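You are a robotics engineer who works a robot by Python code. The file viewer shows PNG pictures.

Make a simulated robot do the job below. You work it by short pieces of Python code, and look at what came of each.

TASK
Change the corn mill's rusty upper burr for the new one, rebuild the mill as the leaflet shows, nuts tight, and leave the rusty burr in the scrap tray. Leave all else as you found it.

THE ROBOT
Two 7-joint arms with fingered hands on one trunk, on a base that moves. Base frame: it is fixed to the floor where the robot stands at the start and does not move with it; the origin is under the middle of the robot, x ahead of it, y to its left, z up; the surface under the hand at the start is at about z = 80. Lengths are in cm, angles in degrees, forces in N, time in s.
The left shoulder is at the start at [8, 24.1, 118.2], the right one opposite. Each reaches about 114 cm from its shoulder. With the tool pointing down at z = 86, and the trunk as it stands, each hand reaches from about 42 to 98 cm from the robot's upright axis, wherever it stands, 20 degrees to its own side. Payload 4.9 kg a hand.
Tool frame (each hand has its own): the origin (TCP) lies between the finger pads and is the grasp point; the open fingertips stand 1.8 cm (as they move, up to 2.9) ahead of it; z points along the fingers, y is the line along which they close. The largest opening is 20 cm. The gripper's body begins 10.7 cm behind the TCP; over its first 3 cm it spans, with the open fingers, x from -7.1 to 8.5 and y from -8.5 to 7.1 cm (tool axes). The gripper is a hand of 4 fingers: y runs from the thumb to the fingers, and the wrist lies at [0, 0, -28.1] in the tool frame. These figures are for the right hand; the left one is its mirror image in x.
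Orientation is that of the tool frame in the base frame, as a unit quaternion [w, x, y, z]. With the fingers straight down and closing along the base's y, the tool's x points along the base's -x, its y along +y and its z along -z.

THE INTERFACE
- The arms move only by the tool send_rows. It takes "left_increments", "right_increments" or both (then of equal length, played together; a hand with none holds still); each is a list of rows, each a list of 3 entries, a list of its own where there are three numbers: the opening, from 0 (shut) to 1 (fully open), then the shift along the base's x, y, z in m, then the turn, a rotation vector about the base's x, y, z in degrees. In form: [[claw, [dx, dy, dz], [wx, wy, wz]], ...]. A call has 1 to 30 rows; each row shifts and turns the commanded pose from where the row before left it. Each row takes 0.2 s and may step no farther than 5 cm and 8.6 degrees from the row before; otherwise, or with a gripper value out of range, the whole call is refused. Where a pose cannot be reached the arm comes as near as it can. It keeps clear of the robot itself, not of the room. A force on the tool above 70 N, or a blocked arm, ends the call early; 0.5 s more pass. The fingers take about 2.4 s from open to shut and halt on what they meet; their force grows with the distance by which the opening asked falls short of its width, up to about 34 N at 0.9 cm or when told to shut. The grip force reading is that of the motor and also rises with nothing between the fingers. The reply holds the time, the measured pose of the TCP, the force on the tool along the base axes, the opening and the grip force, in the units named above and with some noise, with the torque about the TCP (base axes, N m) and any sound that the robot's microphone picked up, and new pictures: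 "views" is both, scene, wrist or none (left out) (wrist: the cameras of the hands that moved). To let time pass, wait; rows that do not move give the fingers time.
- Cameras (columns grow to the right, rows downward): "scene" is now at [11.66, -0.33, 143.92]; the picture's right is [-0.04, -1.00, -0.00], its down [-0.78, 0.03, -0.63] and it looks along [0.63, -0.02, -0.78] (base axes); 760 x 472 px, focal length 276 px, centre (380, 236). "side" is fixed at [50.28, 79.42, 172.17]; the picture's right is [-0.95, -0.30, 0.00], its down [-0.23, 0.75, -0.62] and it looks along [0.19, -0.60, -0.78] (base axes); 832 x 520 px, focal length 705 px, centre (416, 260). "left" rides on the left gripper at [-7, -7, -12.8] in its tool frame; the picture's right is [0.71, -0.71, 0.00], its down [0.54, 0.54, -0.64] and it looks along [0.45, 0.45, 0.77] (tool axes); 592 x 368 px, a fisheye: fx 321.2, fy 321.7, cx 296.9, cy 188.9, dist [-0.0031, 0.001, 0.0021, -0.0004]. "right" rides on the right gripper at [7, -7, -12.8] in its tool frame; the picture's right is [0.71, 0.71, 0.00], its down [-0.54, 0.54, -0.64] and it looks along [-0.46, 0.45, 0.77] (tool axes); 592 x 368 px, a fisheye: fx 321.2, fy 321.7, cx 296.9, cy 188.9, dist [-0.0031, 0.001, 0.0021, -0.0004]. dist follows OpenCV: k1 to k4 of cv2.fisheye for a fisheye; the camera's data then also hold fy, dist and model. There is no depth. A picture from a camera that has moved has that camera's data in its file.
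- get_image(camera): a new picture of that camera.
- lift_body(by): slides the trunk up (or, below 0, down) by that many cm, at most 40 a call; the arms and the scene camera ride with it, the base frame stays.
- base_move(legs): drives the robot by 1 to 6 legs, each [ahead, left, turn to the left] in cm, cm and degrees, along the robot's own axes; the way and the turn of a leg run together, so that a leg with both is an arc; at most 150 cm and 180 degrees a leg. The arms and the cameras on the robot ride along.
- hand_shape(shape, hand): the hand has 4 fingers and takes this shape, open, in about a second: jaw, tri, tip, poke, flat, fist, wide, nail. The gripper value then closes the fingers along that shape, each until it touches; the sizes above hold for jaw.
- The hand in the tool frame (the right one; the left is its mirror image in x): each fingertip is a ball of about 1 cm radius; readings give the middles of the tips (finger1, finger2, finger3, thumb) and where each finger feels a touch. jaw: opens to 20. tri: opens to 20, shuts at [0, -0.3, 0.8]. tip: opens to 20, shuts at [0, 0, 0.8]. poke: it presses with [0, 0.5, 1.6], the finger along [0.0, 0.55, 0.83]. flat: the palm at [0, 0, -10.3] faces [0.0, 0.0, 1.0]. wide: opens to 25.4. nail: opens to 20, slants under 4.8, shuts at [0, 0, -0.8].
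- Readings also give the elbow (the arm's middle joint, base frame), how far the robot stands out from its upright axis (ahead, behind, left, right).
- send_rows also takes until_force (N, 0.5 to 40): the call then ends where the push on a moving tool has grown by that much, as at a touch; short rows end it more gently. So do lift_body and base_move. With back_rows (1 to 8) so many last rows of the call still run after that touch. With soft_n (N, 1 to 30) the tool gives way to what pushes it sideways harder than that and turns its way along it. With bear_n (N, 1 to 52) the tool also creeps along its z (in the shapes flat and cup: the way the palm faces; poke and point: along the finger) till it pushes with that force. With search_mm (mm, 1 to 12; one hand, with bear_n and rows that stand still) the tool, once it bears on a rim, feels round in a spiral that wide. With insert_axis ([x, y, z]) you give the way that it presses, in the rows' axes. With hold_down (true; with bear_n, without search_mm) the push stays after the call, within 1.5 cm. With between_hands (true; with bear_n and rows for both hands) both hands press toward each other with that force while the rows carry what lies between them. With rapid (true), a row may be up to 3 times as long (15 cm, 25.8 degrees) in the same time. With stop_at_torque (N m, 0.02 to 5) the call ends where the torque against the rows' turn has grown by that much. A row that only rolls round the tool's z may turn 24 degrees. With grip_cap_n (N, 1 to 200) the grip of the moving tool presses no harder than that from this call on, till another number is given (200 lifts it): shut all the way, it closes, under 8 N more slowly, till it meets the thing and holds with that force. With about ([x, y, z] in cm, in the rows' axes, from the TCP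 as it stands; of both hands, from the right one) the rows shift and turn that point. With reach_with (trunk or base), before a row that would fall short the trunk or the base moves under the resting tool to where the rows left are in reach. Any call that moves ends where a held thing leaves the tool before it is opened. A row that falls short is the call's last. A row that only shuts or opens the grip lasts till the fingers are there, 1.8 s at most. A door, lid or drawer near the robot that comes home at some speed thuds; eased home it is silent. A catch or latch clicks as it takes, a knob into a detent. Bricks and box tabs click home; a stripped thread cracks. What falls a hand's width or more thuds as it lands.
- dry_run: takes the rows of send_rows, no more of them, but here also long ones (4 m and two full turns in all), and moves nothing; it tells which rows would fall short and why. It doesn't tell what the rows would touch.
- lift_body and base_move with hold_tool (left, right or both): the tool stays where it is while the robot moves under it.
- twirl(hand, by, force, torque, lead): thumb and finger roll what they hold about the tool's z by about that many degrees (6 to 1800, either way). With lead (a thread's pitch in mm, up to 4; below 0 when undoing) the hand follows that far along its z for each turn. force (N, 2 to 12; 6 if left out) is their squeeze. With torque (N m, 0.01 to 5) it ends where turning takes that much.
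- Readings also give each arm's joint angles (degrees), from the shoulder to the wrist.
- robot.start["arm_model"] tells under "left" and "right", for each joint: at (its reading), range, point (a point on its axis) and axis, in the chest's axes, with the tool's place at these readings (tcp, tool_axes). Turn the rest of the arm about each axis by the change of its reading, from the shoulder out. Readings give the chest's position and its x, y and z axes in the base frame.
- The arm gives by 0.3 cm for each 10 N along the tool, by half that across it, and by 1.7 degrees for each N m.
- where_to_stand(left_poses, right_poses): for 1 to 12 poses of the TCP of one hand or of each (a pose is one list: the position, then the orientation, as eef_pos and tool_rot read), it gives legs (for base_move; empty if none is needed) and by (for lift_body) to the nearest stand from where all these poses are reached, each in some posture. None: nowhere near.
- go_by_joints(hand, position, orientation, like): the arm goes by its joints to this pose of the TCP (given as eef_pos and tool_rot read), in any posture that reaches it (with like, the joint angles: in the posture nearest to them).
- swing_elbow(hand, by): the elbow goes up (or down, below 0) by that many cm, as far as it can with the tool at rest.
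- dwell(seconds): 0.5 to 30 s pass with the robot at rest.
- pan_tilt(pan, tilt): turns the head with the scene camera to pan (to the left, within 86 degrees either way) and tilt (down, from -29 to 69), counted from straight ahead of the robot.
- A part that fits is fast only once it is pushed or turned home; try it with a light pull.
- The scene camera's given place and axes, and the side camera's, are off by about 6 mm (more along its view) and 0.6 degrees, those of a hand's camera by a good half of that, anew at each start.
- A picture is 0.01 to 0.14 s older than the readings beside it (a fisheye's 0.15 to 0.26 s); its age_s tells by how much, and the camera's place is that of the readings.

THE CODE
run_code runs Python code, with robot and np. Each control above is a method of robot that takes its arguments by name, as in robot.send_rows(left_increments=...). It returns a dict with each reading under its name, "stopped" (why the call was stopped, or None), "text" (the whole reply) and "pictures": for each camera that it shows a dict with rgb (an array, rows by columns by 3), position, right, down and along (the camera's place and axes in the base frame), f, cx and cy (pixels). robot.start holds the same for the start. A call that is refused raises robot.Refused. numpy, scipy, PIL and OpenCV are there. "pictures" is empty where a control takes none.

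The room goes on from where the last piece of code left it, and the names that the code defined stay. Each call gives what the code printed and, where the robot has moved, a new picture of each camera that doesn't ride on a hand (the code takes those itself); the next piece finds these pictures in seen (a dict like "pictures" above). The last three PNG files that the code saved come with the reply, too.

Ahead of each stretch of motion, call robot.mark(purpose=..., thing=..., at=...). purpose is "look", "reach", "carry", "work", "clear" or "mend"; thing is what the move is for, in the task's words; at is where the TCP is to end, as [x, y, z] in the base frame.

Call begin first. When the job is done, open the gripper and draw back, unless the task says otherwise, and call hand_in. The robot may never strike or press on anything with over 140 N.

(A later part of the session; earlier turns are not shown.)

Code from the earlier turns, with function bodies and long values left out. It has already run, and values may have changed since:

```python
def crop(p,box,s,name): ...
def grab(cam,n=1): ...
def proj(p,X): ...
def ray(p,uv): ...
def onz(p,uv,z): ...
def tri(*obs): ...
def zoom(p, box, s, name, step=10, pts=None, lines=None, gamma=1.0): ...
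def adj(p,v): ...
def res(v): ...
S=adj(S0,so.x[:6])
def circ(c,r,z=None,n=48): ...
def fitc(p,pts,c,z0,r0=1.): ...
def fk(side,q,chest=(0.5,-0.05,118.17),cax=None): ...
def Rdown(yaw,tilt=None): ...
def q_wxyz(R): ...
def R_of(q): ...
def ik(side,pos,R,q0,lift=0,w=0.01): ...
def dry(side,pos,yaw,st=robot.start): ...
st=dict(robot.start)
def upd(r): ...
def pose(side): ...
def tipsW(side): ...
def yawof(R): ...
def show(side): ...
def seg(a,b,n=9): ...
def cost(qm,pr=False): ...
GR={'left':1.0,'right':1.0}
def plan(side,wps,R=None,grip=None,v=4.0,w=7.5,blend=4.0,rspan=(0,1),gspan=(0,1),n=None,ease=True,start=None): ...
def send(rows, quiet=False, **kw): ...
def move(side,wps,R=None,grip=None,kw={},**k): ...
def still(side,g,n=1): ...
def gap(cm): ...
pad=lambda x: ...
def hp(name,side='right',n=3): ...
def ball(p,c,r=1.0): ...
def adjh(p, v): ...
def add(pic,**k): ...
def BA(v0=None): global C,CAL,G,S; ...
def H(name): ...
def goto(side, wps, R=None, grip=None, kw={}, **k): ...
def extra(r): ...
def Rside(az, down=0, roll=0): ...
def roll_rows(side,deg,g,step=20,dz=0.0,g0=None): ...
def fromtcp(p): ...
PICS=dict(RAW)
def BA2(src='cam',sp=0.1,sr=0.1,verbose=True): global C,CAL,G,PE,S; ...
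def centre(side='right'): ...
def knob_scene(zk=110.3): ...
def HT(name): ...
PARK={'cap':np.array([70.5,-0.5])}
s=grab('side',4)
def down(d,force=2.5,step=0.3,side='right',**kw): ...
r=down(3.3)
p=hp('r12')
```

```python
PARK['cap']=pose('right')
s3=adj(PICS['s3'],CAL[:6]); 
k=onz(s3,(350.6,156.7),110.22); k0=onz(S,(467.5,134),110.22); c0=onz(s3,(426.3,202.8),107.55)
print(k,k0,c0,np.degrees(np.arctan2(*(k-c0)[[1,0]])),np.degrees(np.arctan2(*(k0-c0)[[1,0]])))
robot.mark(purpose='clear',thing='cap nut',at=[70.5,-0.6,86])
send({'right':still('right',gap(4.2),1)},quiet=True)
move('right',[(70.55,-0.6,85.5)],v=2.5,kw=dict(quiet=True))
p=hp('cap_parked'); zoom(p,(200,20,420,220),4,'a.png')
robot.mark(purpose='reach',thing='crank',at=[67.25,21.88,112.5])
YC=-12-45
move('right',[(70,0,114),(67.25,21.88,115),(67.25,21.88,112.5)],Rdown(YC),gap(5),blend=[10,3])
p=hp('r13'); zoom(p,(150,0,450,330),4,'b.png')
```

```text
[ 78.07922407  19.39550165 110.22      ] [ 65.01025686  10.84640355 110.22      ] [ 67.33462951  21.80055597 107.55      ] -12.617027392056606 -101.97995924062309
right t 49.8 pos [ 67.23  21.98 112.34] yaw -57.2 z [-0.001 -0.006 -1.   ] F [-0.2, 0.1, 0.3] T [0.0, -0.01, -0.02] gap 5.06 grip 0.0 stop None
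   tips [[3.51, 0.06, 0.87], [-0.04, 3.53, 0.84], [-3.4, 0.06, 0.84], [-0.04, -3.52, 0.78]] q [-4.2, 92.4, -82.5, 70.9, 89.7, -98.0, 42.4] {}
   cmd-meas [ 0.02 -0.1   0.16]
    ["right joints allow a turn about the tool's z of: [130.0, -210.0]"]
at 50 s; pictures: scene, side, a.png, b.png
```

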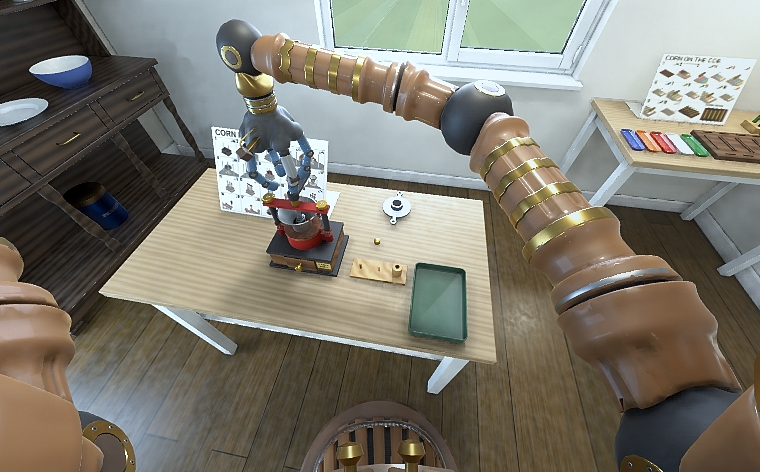

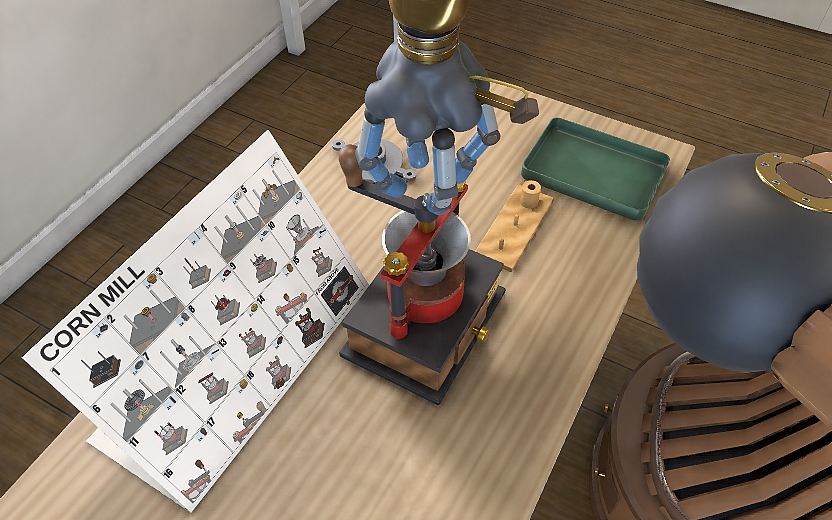

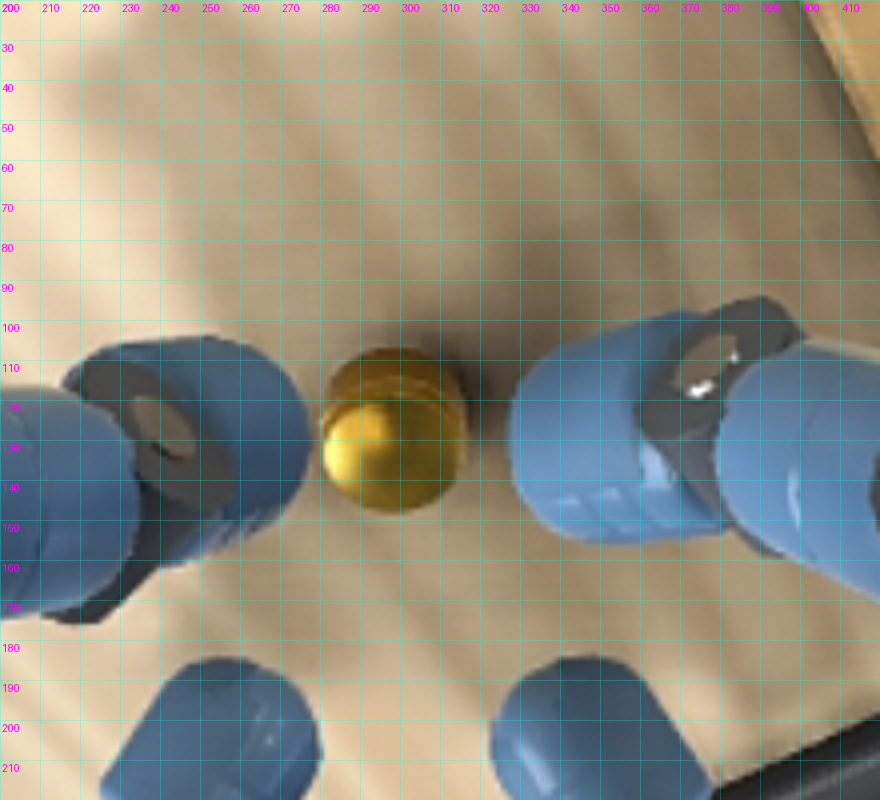

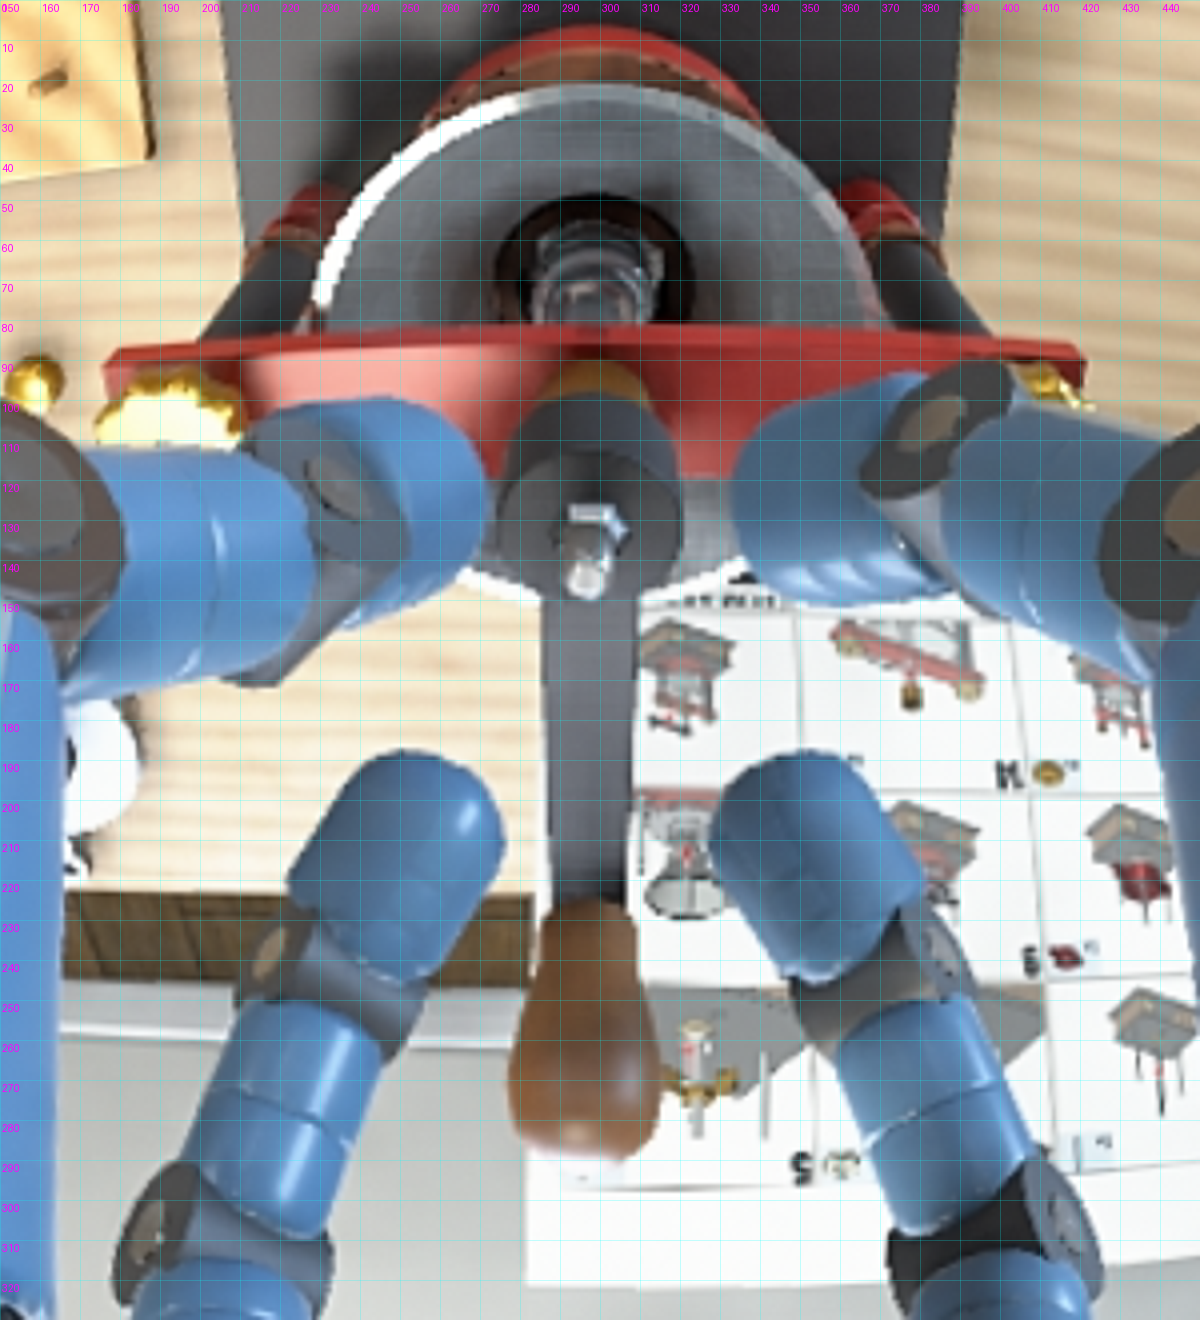

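```python
robot.mark(purpose='reach',thing='crank',at=[67.22,21.8,107.65])
goto('right',[(67.22,21.8,107.65)],grip=gap(4.4),v=2,kw=dict(quiet=True))
send({'right':still('right',0.0,1)+still('right',0.0,1)},grip_cap_n=12)
centre(); p=hp('r14'); zoom(p,(150,30,450,368),3.5,'a.png')
zoom(grab('side',2),(330,130,490,260),7,'b.png',step=0)
```

```text
right t 52.4 pos [ 67.2   21.86 107.62] yaw -57.1 z [-0.003 -0.005 -1.   ] F [0.6, 0.5, -0.2] T [-0.02, 0.02, 0.0] gap 2.26 grip 8.8 stop None
   tips [[2.04, 0.04, 0.78], [0.08, 2.21, 0.86], [-2.24, 0.0, 0.73], [0.01, -1.99, 0.78]] q [-3.5, 89.0, -84.4, 72.2, 87.2, -95.1, 42.7] {'right_touch': [[1.33, -0.18, 0.72], [-0.11, 1.43, 0.78], [-1.53, 0.09, 0.83], [0.26, -1.33, 0.83]]}
   cmd-meas [ 0.02 -0.06  0.03]
    ["right joints allow a turn about the tool's z of: [130.0, -210.0]"]
   centre tool [-0.1   0.11] r 2.12 world [ 67.35  21.83 106.83]
at 52 s; pictures: scene, side, a.png, b.png
```

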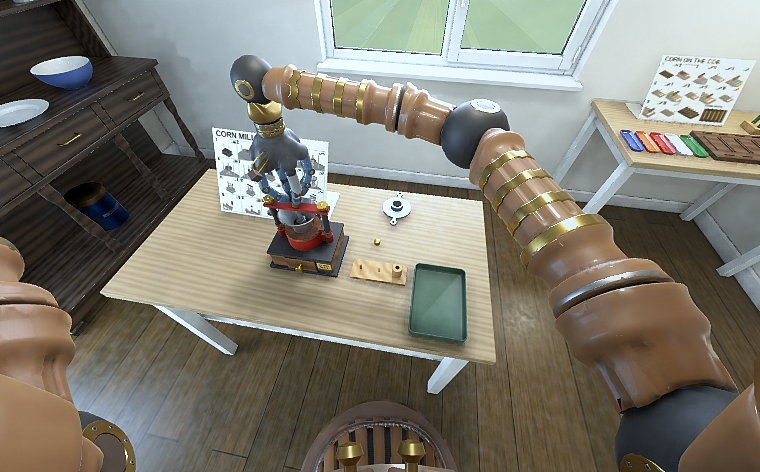

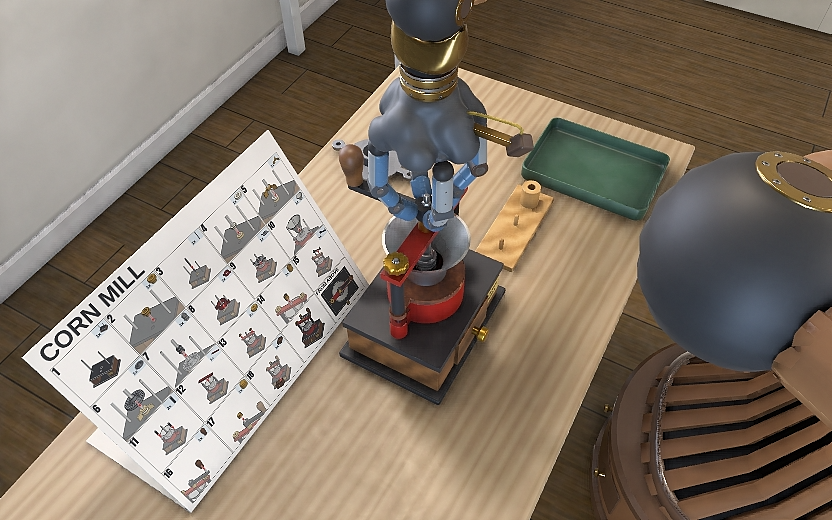

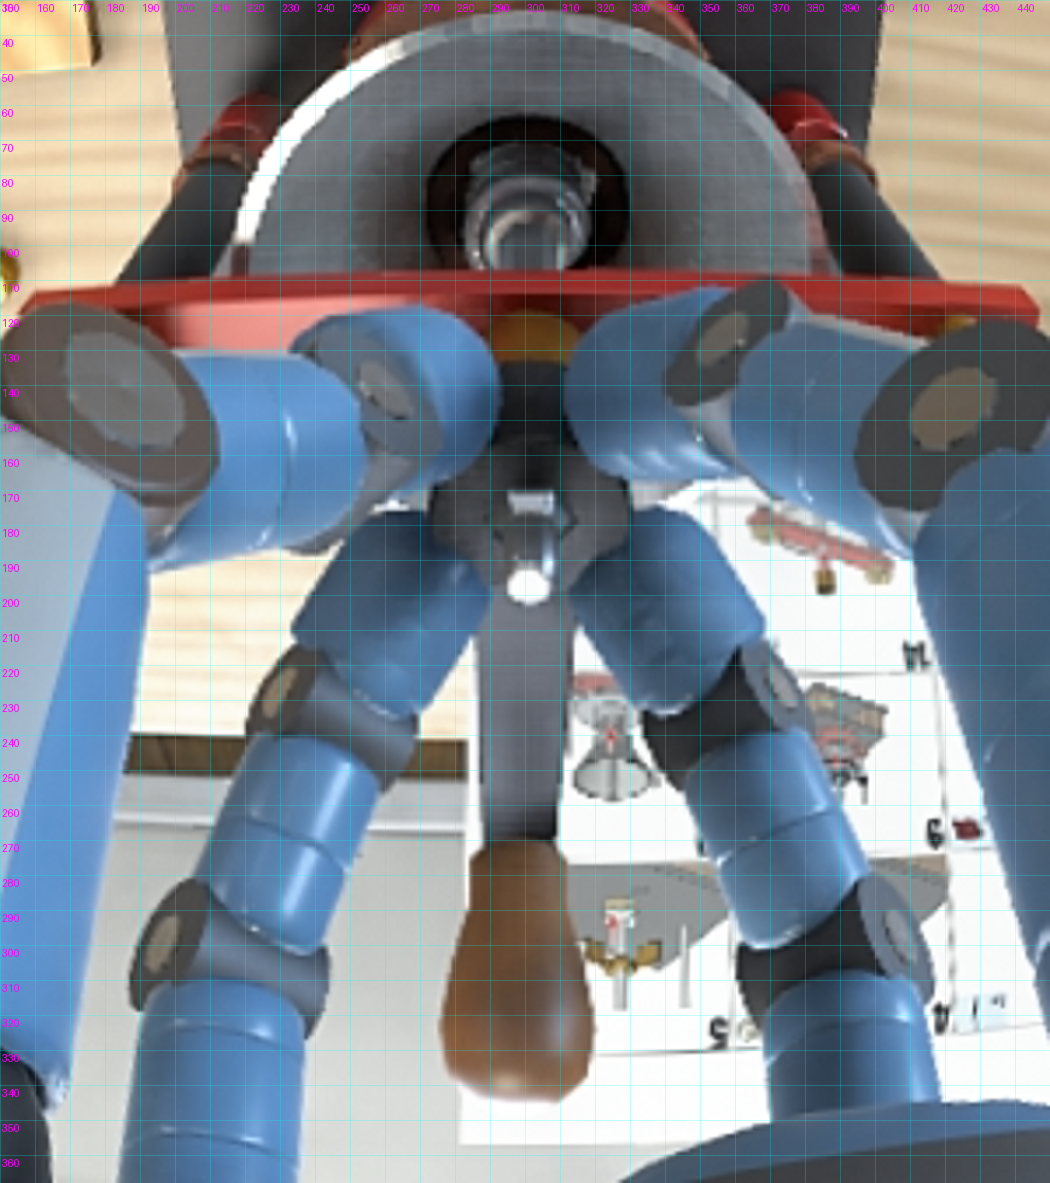

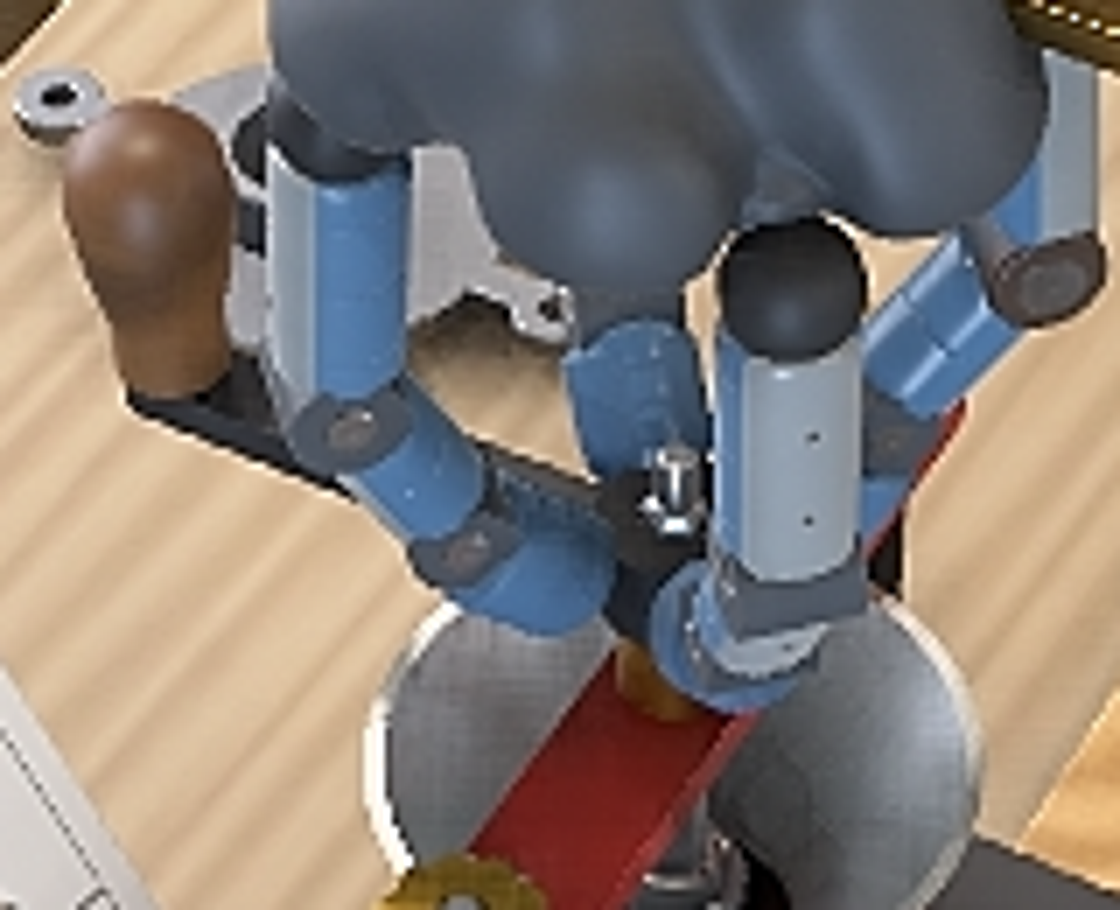

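```python
GRASP={'crank':(pose('right'),np.array(st['right_fingertips']))}
def up(d,force=10,step=0.5,side='right',**kw):
    n=int(np.ceil(d/step)); return send({side:[[GR[side],[0,0,d/n/100],[0,0,0]] for i in range(n)]},until_force=force,**kw)
robot.mark(purpose='carry',thing='crank',at=[67.5,-20,82.7])
up(4.5,force=10)
centre(); p=hp('r15'); zoom(p,(150,30,450,368),3.5,'a.png')
zoom(grab('side',2),(330,100,490,260),7,'b.png',step=0)
```

```text
right t 54.9 pos [ 67.21  21.84 112.27] yaw -57.1 z [-0.005 -0.004 -1.   ] F [0.9, 0.1, -1.8] T [0.03, 0.1, 0.01] gap 2.12 grip 12.1 stop None
   tips [[1.62, 0.03, 0.56], [0.09, 1.7, 0.57], [-1.79, -0.13, 0.82], [0.01, -1.51, 0.52]] q [-3.9, 93.3, -83.1, 71.0, 90.9, -97.7, 42.4] {'right_touch': [[1.34, -0.33, 1.64], [-0.53, 1.47, 1.7], [-1.53, 0.33, 1.86], [0.32, -1.44, 1.49]]}
   cmd-meas [ 0.01 -0.04 -0.12]
    ["right joints allow a turn about the tool's z of: [130.0, -210.0]"]
   centre tool [-0.1   0.09] r 1.66 world [ 67.34  21.81 111.65]
at 55 s; pictures: scene, side, a.png, b.png
```

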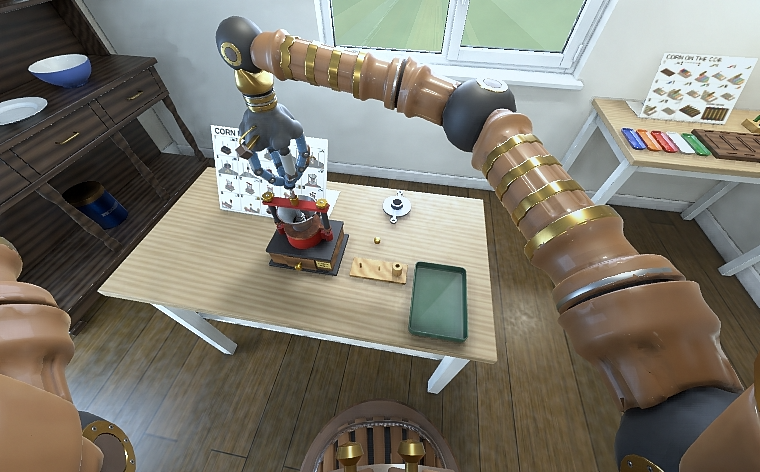

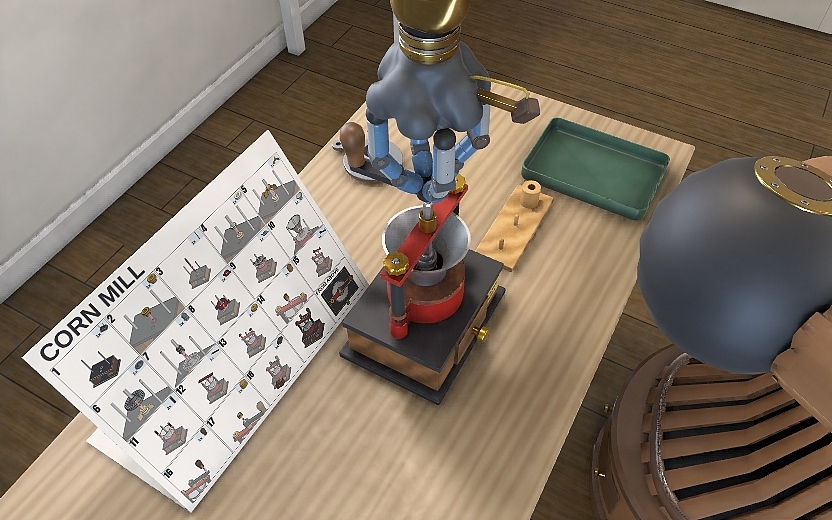

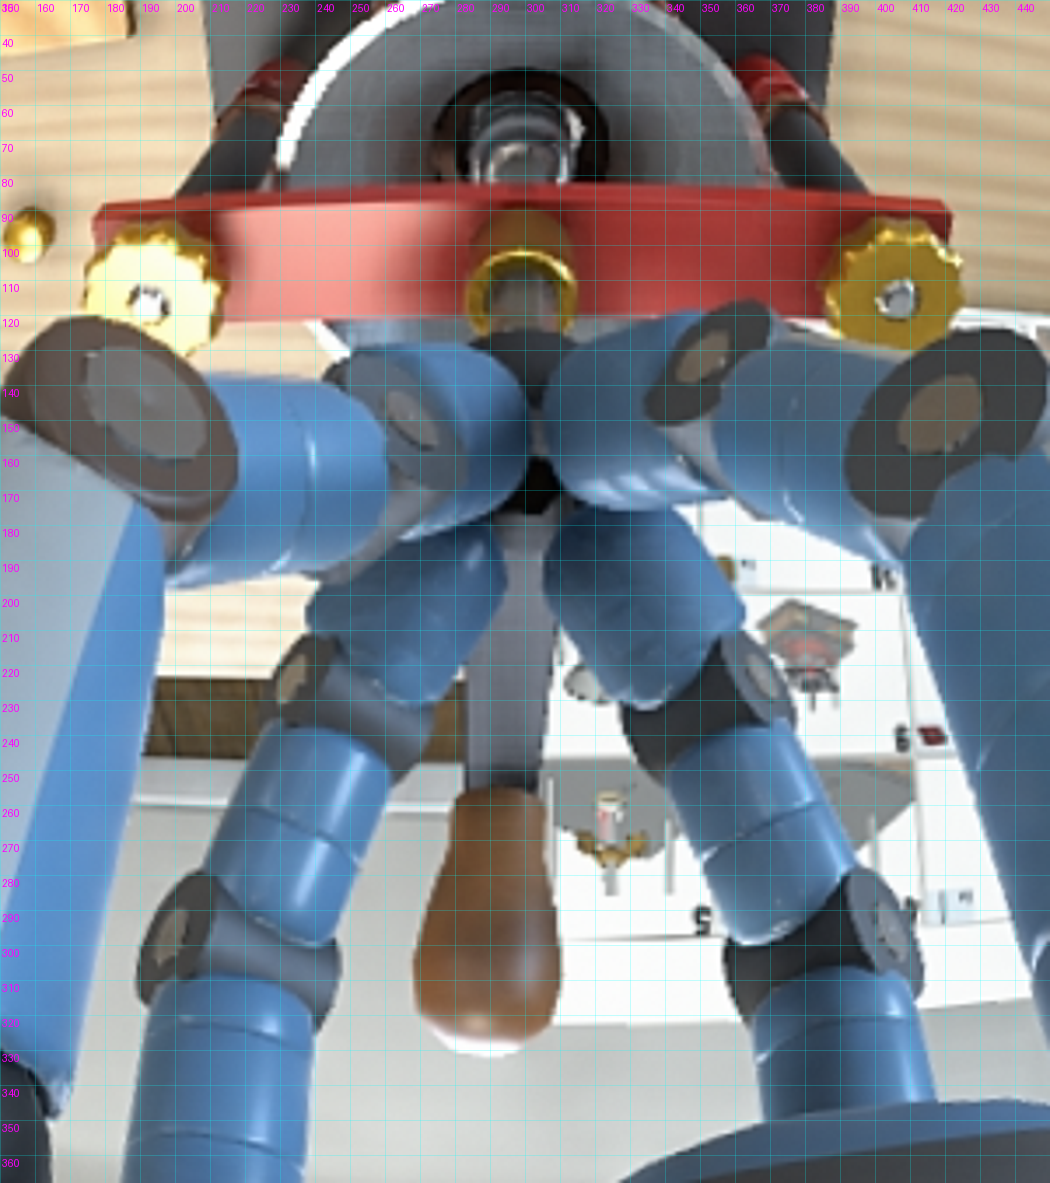

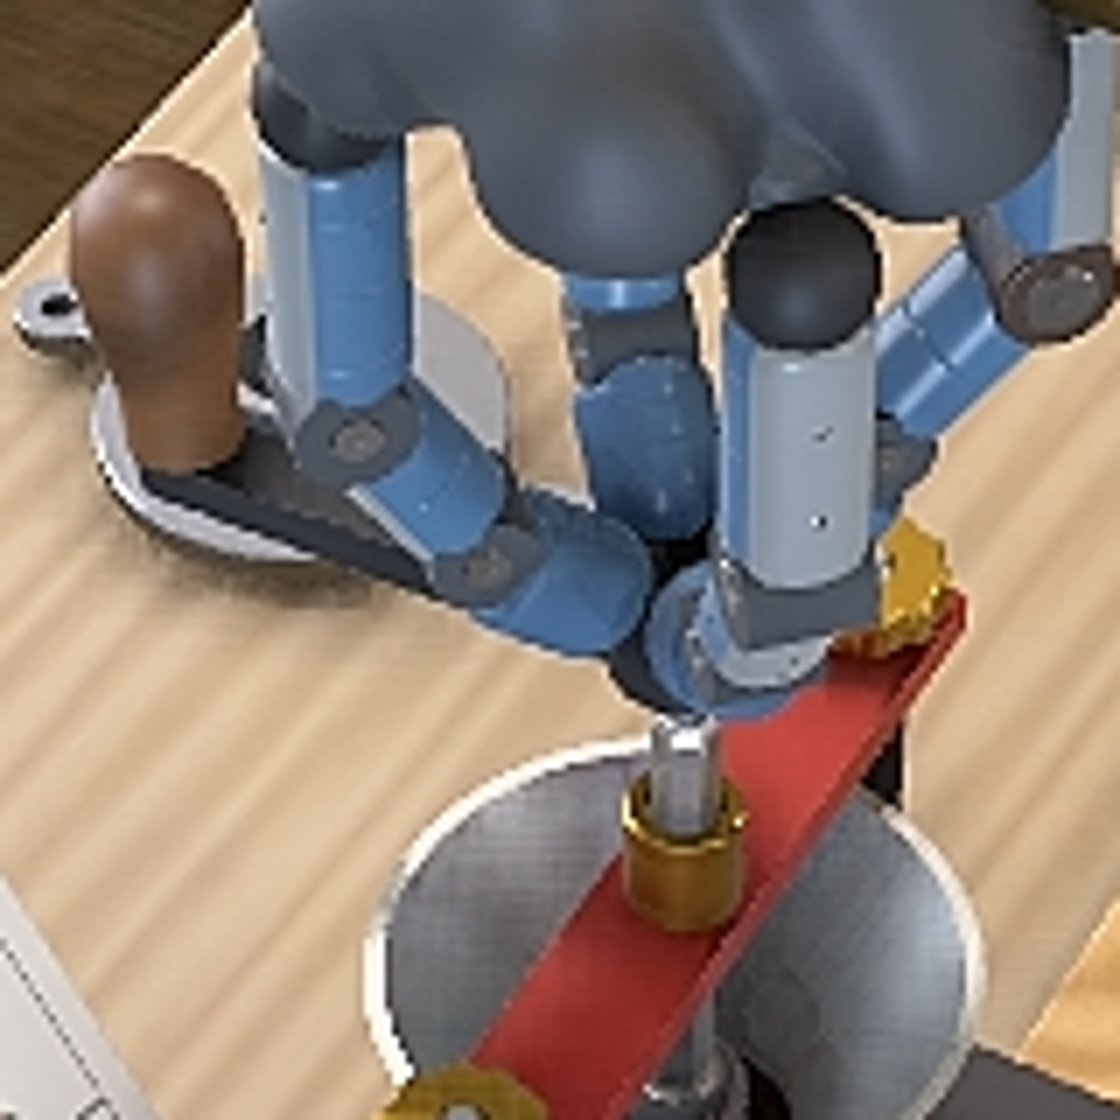

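```python
robot.mark(purpose='mend',thing='crank',at=[67.22,21.82,108.6])
rows=[[0.0,[0,0,-0.003],[0,0,0.8]]]*2+[[0.0,[0,0,-0.003],[0,0,0]]]*12
send({'right':rows},until_force=5)
centre(); p=hp('r16'); zoom(p,(150,30,450,368),3.5,'a.png')
zoom(grab('side',2),(330,100,490,260),7,'b.png',step=0)
```

```text
right t 57.6 pos [ 67.14  21.75 109.55] yaw -55.7 z [ 0.001  0.002 -1.   ] F [0.5, -0.3, -3.5] T [-0.01, 0.02, -0.02] gap 2.11 grip 12.0 stop stopped in row 11 (right hand): the force on the tool changed by as much as was asked; the commanded pose now lies on the row's line, as far along as the tool got
   tips [[1.62, 0.03, 0.56], [0.02, 1.69, 0.56], [-1.79, -0.13, 0.82], [0.01, -1.51, 0.52]] q [-3.4, 91.1, -83.5, 72.1, 88.9, -96.2, 41.2] {'right_touch': [[1.3, -0.42, 1.61], [-0.47, 1.38, 1.66], [-1.56, 0.25, 1.85], [0.32, -1.49, 1.41]]}
   cmd-meas [0. 0. 0.]
    ["right joints allow a turn about the tool's z of: [130.0, -210.0]", "stopped in row 11 (right hand): the force on the tool changed by as much as was asked; the commanded pose now lies on the row's line, as far along as the tool got"]
   centre tool [-0.09  0.09] r 1.66 world [ 67.26  21.72 108.94]
at 58 s; pictures: scene, side, a.png, b.png
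```

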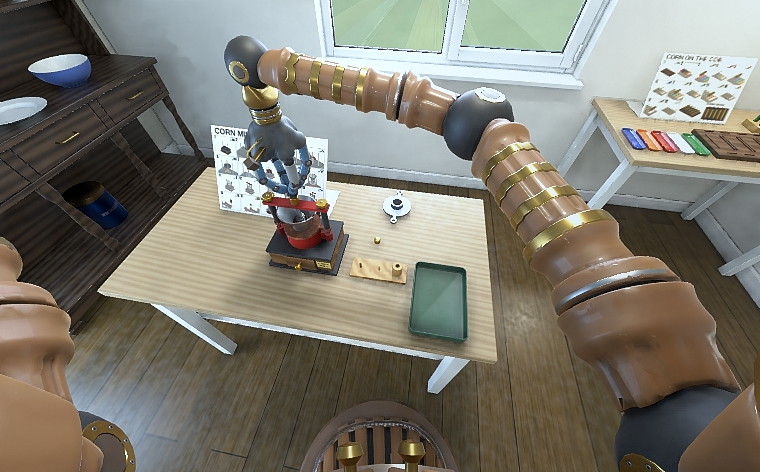

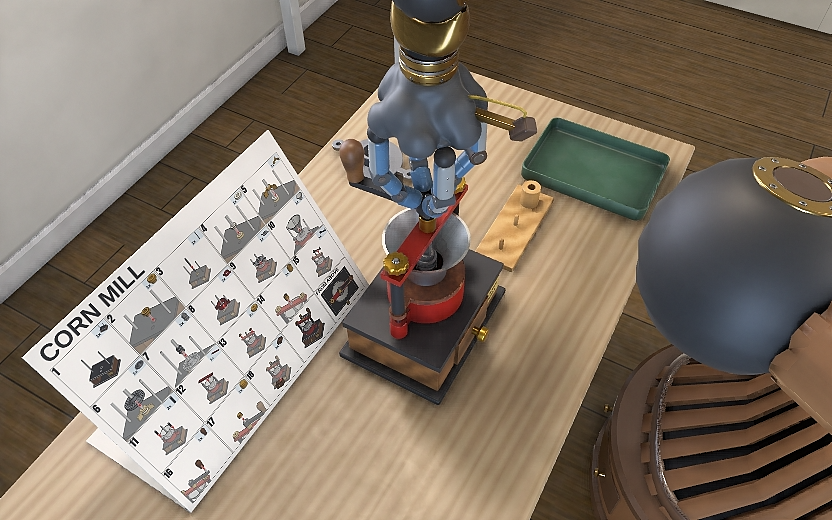

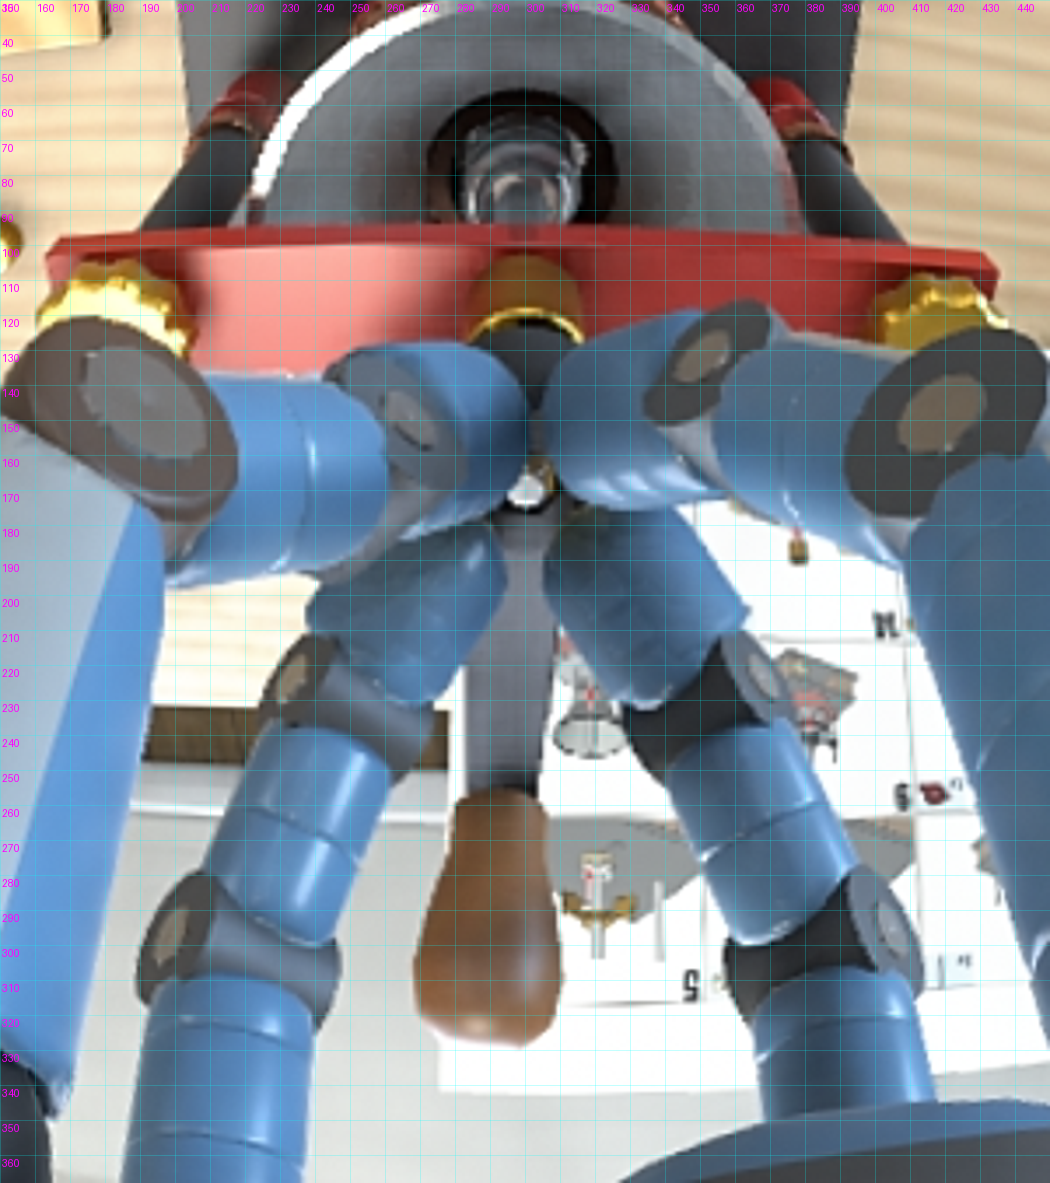

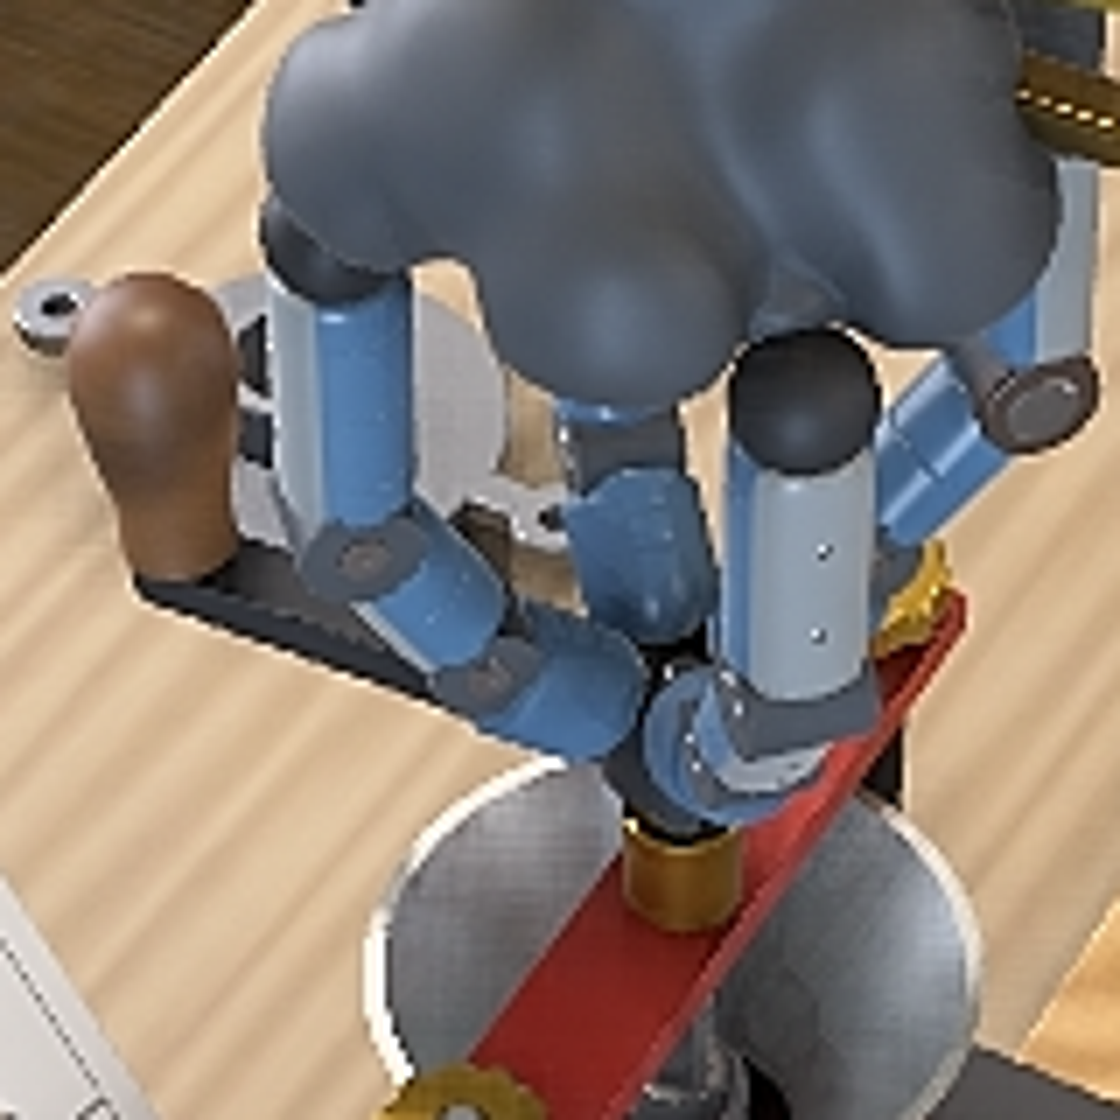

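```python
robot.mark(purpose='mend',thing='crank',at=[67.27,21.8,107.4])
send({'right':still('right',gap(4.4),1)},quiet=True)
goto('right',[(67.27,21.8,107.8)],Rdown(-57),v=1.0,kw=dict(until_force=4))
p=hp('r17'); zoom(p,(150,30,450,368),3.5,'a.png')
zoom(grab('side',2),(330,100,490,260),7,'b.png',step=0)
```

```text
right t 59.7 pos [ 67.43  21.85 107.82] yaw -56.5 z [-0.003 -0.001 -1.   ] F [-0.3, 0.3, -0.4] T [-0.01, -0.02, 0.03] gap 4.27 grip 0.0 stop None
   tips [[3.15, 0.02, 0.84], [0.05, 3.22, 0.88], [-3.23, -0.04, 0.87], [0.03, -3.13, 0.78]] q [-3.4, 89.7, -84.0, 71.9, 87.8, -95.4, 41.7] {}
   cmd-meas [-0.16 -0.05 -0.02]
    ["right joints allow a turn about the tool's z of: [130.0, -210.0]"]
at 60 s; pictures: scene, side, a.png, b.png
```

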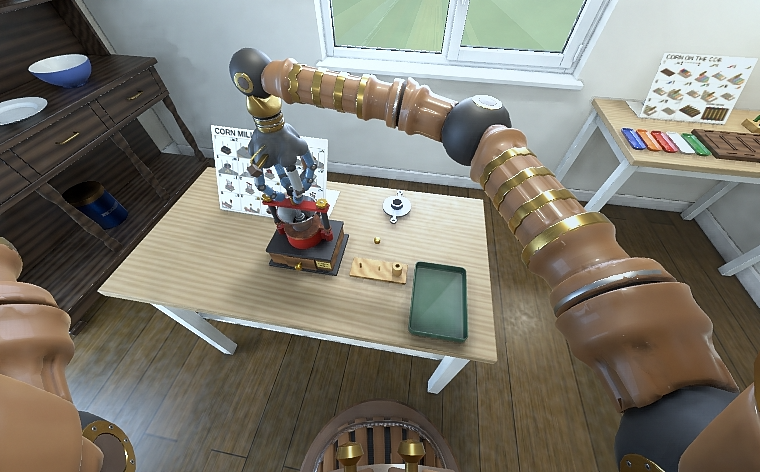

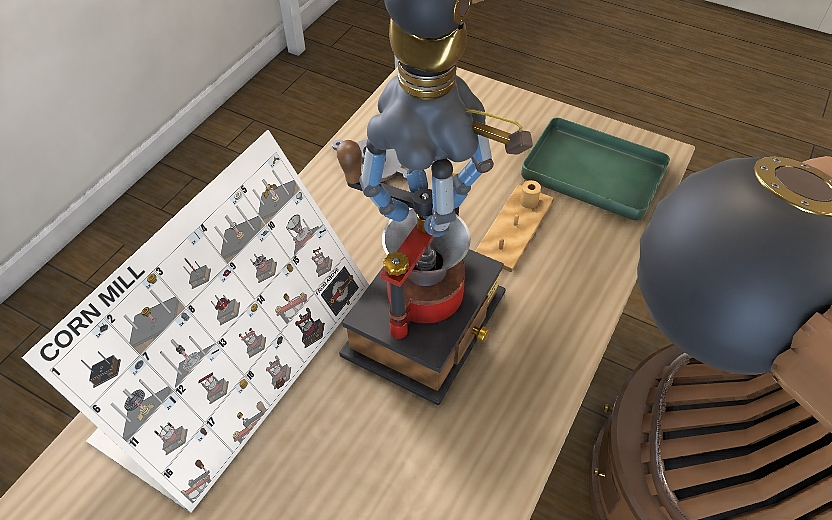

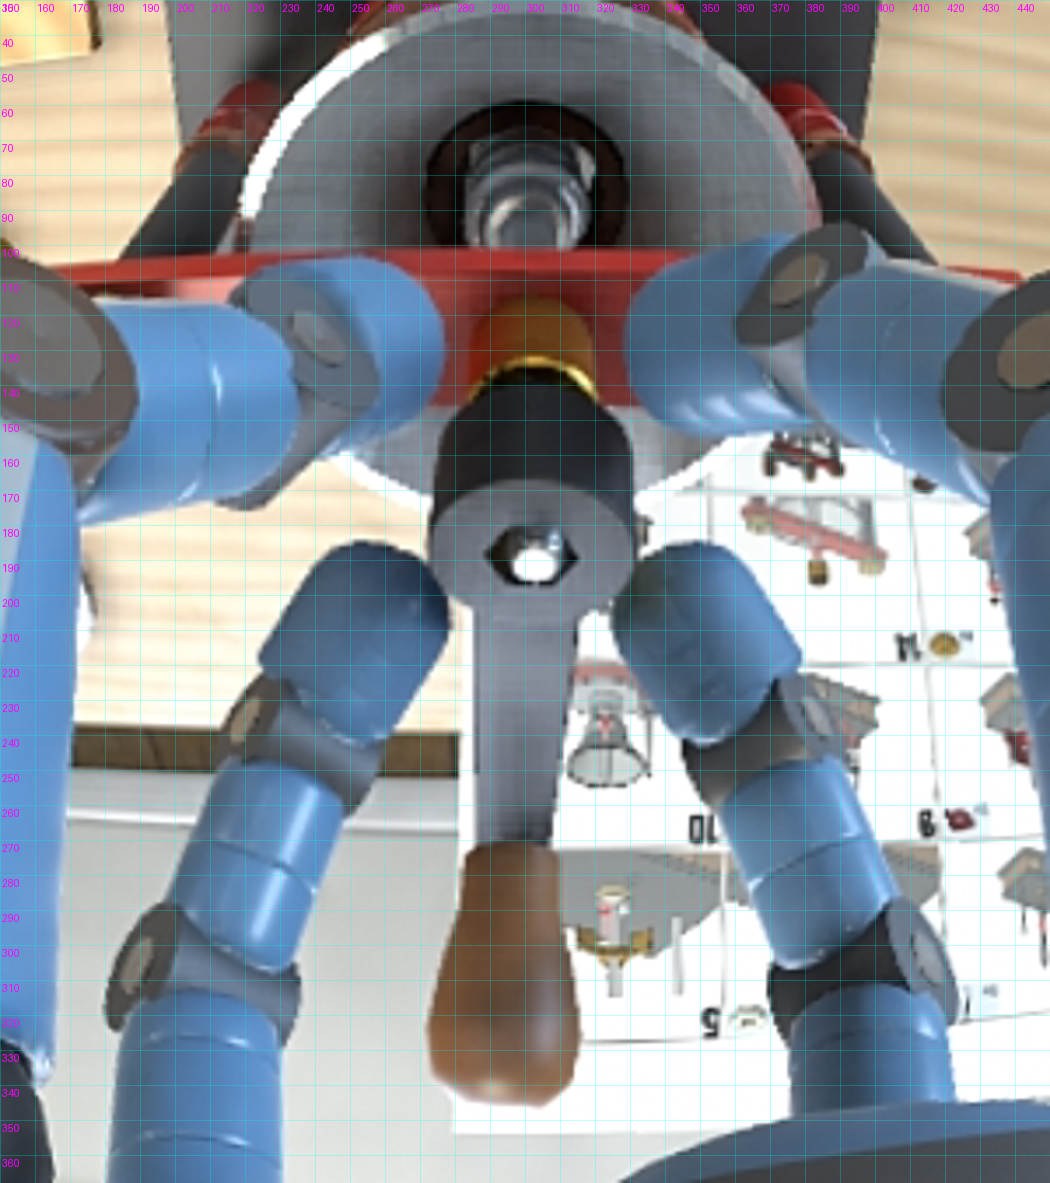

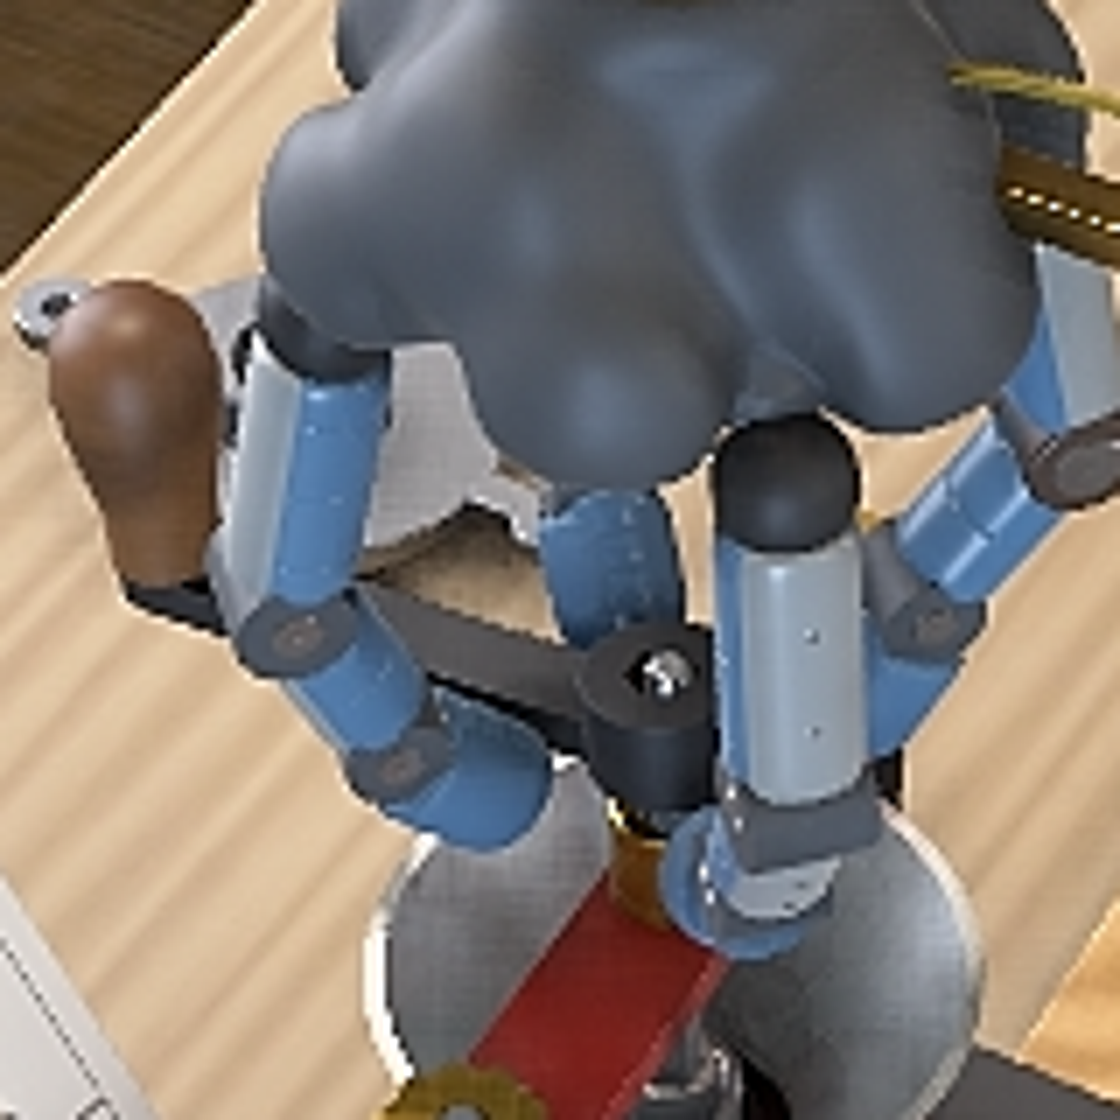

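```python
send({'right':[[gap(4.4),[-0.001,0,0.0005],[0,0,0]]]+still('right',0.0,1)+still('right',0.0,2)},grip_cap_n=22)
centre(); p=hp('r18'); zoom(p,(150,30,450,368),3.5,'a.png')
robot.mark(purpose='carry',thing='crank',at=[67.5,-20,82.2])
up(3.6,force=8)
centre(); p=hp('r19'); zoom(p,(150,30,450,368),3.5,'b.png')
zoom(grab('side',2),(330,100,490,260),7,'c.png',step=0)
```

```text
right t 61.6 pos [ 67.33  21.68 107.72] yaw -56.5 z [-0.003 -0.001 -1.   ] F [0.5, -0.6, 0.2] T [-0.01, 0.01, 0.01] gap 2.41 grip 15.7 stop None
   tips [[2.13, 0.01, 0.7], [0.11, 2.13, 0.83], [-2.05, -0.3, 0.82], [-0.04, -1.88, 0.66]] q [-3.4, 89.7, -84.0, 72.1, 87.8, -95.4, 41.9] {'right_touch': [[1.38, -0.24, 0.81], [-0.08, 1.51, 0.77], [-1.49, 0.1, 0.63], [0.18, -1.35, 0.71]]}
   cmd-meas [-0.16  0.12  0.13]
    ["right joints allow a turn about the tool's z of: [130.0, -210.0]"]
   centre tool [0.02 0.12] r 2.06 world [ 67.41  21.76 106.97]
right t 64.9 pos [ 67.26  21.85 111.48] yaw -57.0 z [ 0.001 -0.003 -1.   ] F [-0.5, -0.2, -1.5] T [0.02, 0.07, -0.02] gap 2.42 grip 22.1 stop None
   tips [[1.98, -0.01, 0.69], [0.11, 2.13, 0.83], [-2.02, -0.12, 0.8], [-0.04, -1.88, 0.66]] q [-3.6, 92.4, -82.8, 71.6, 89.7, -97.4, 42.3] {'right_touch': [[1.43, -0.13, 0.81], [-0.15, 1.4, 0.72], [-1.49, 0.17, 0.72], [0.09, -1.34, 0.69]]}
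   cmd-meas [-0.09 -0.05 -0.03]
    ["right joints allow a turn about the tool's z of: [130.0, -210.0]"]
   centre tool [-0.03  0.13] r 2.01 world [ 67.38  21.9  110.73]
at 65 s; pictures: scene, side, a.png, b.png, c.png
```

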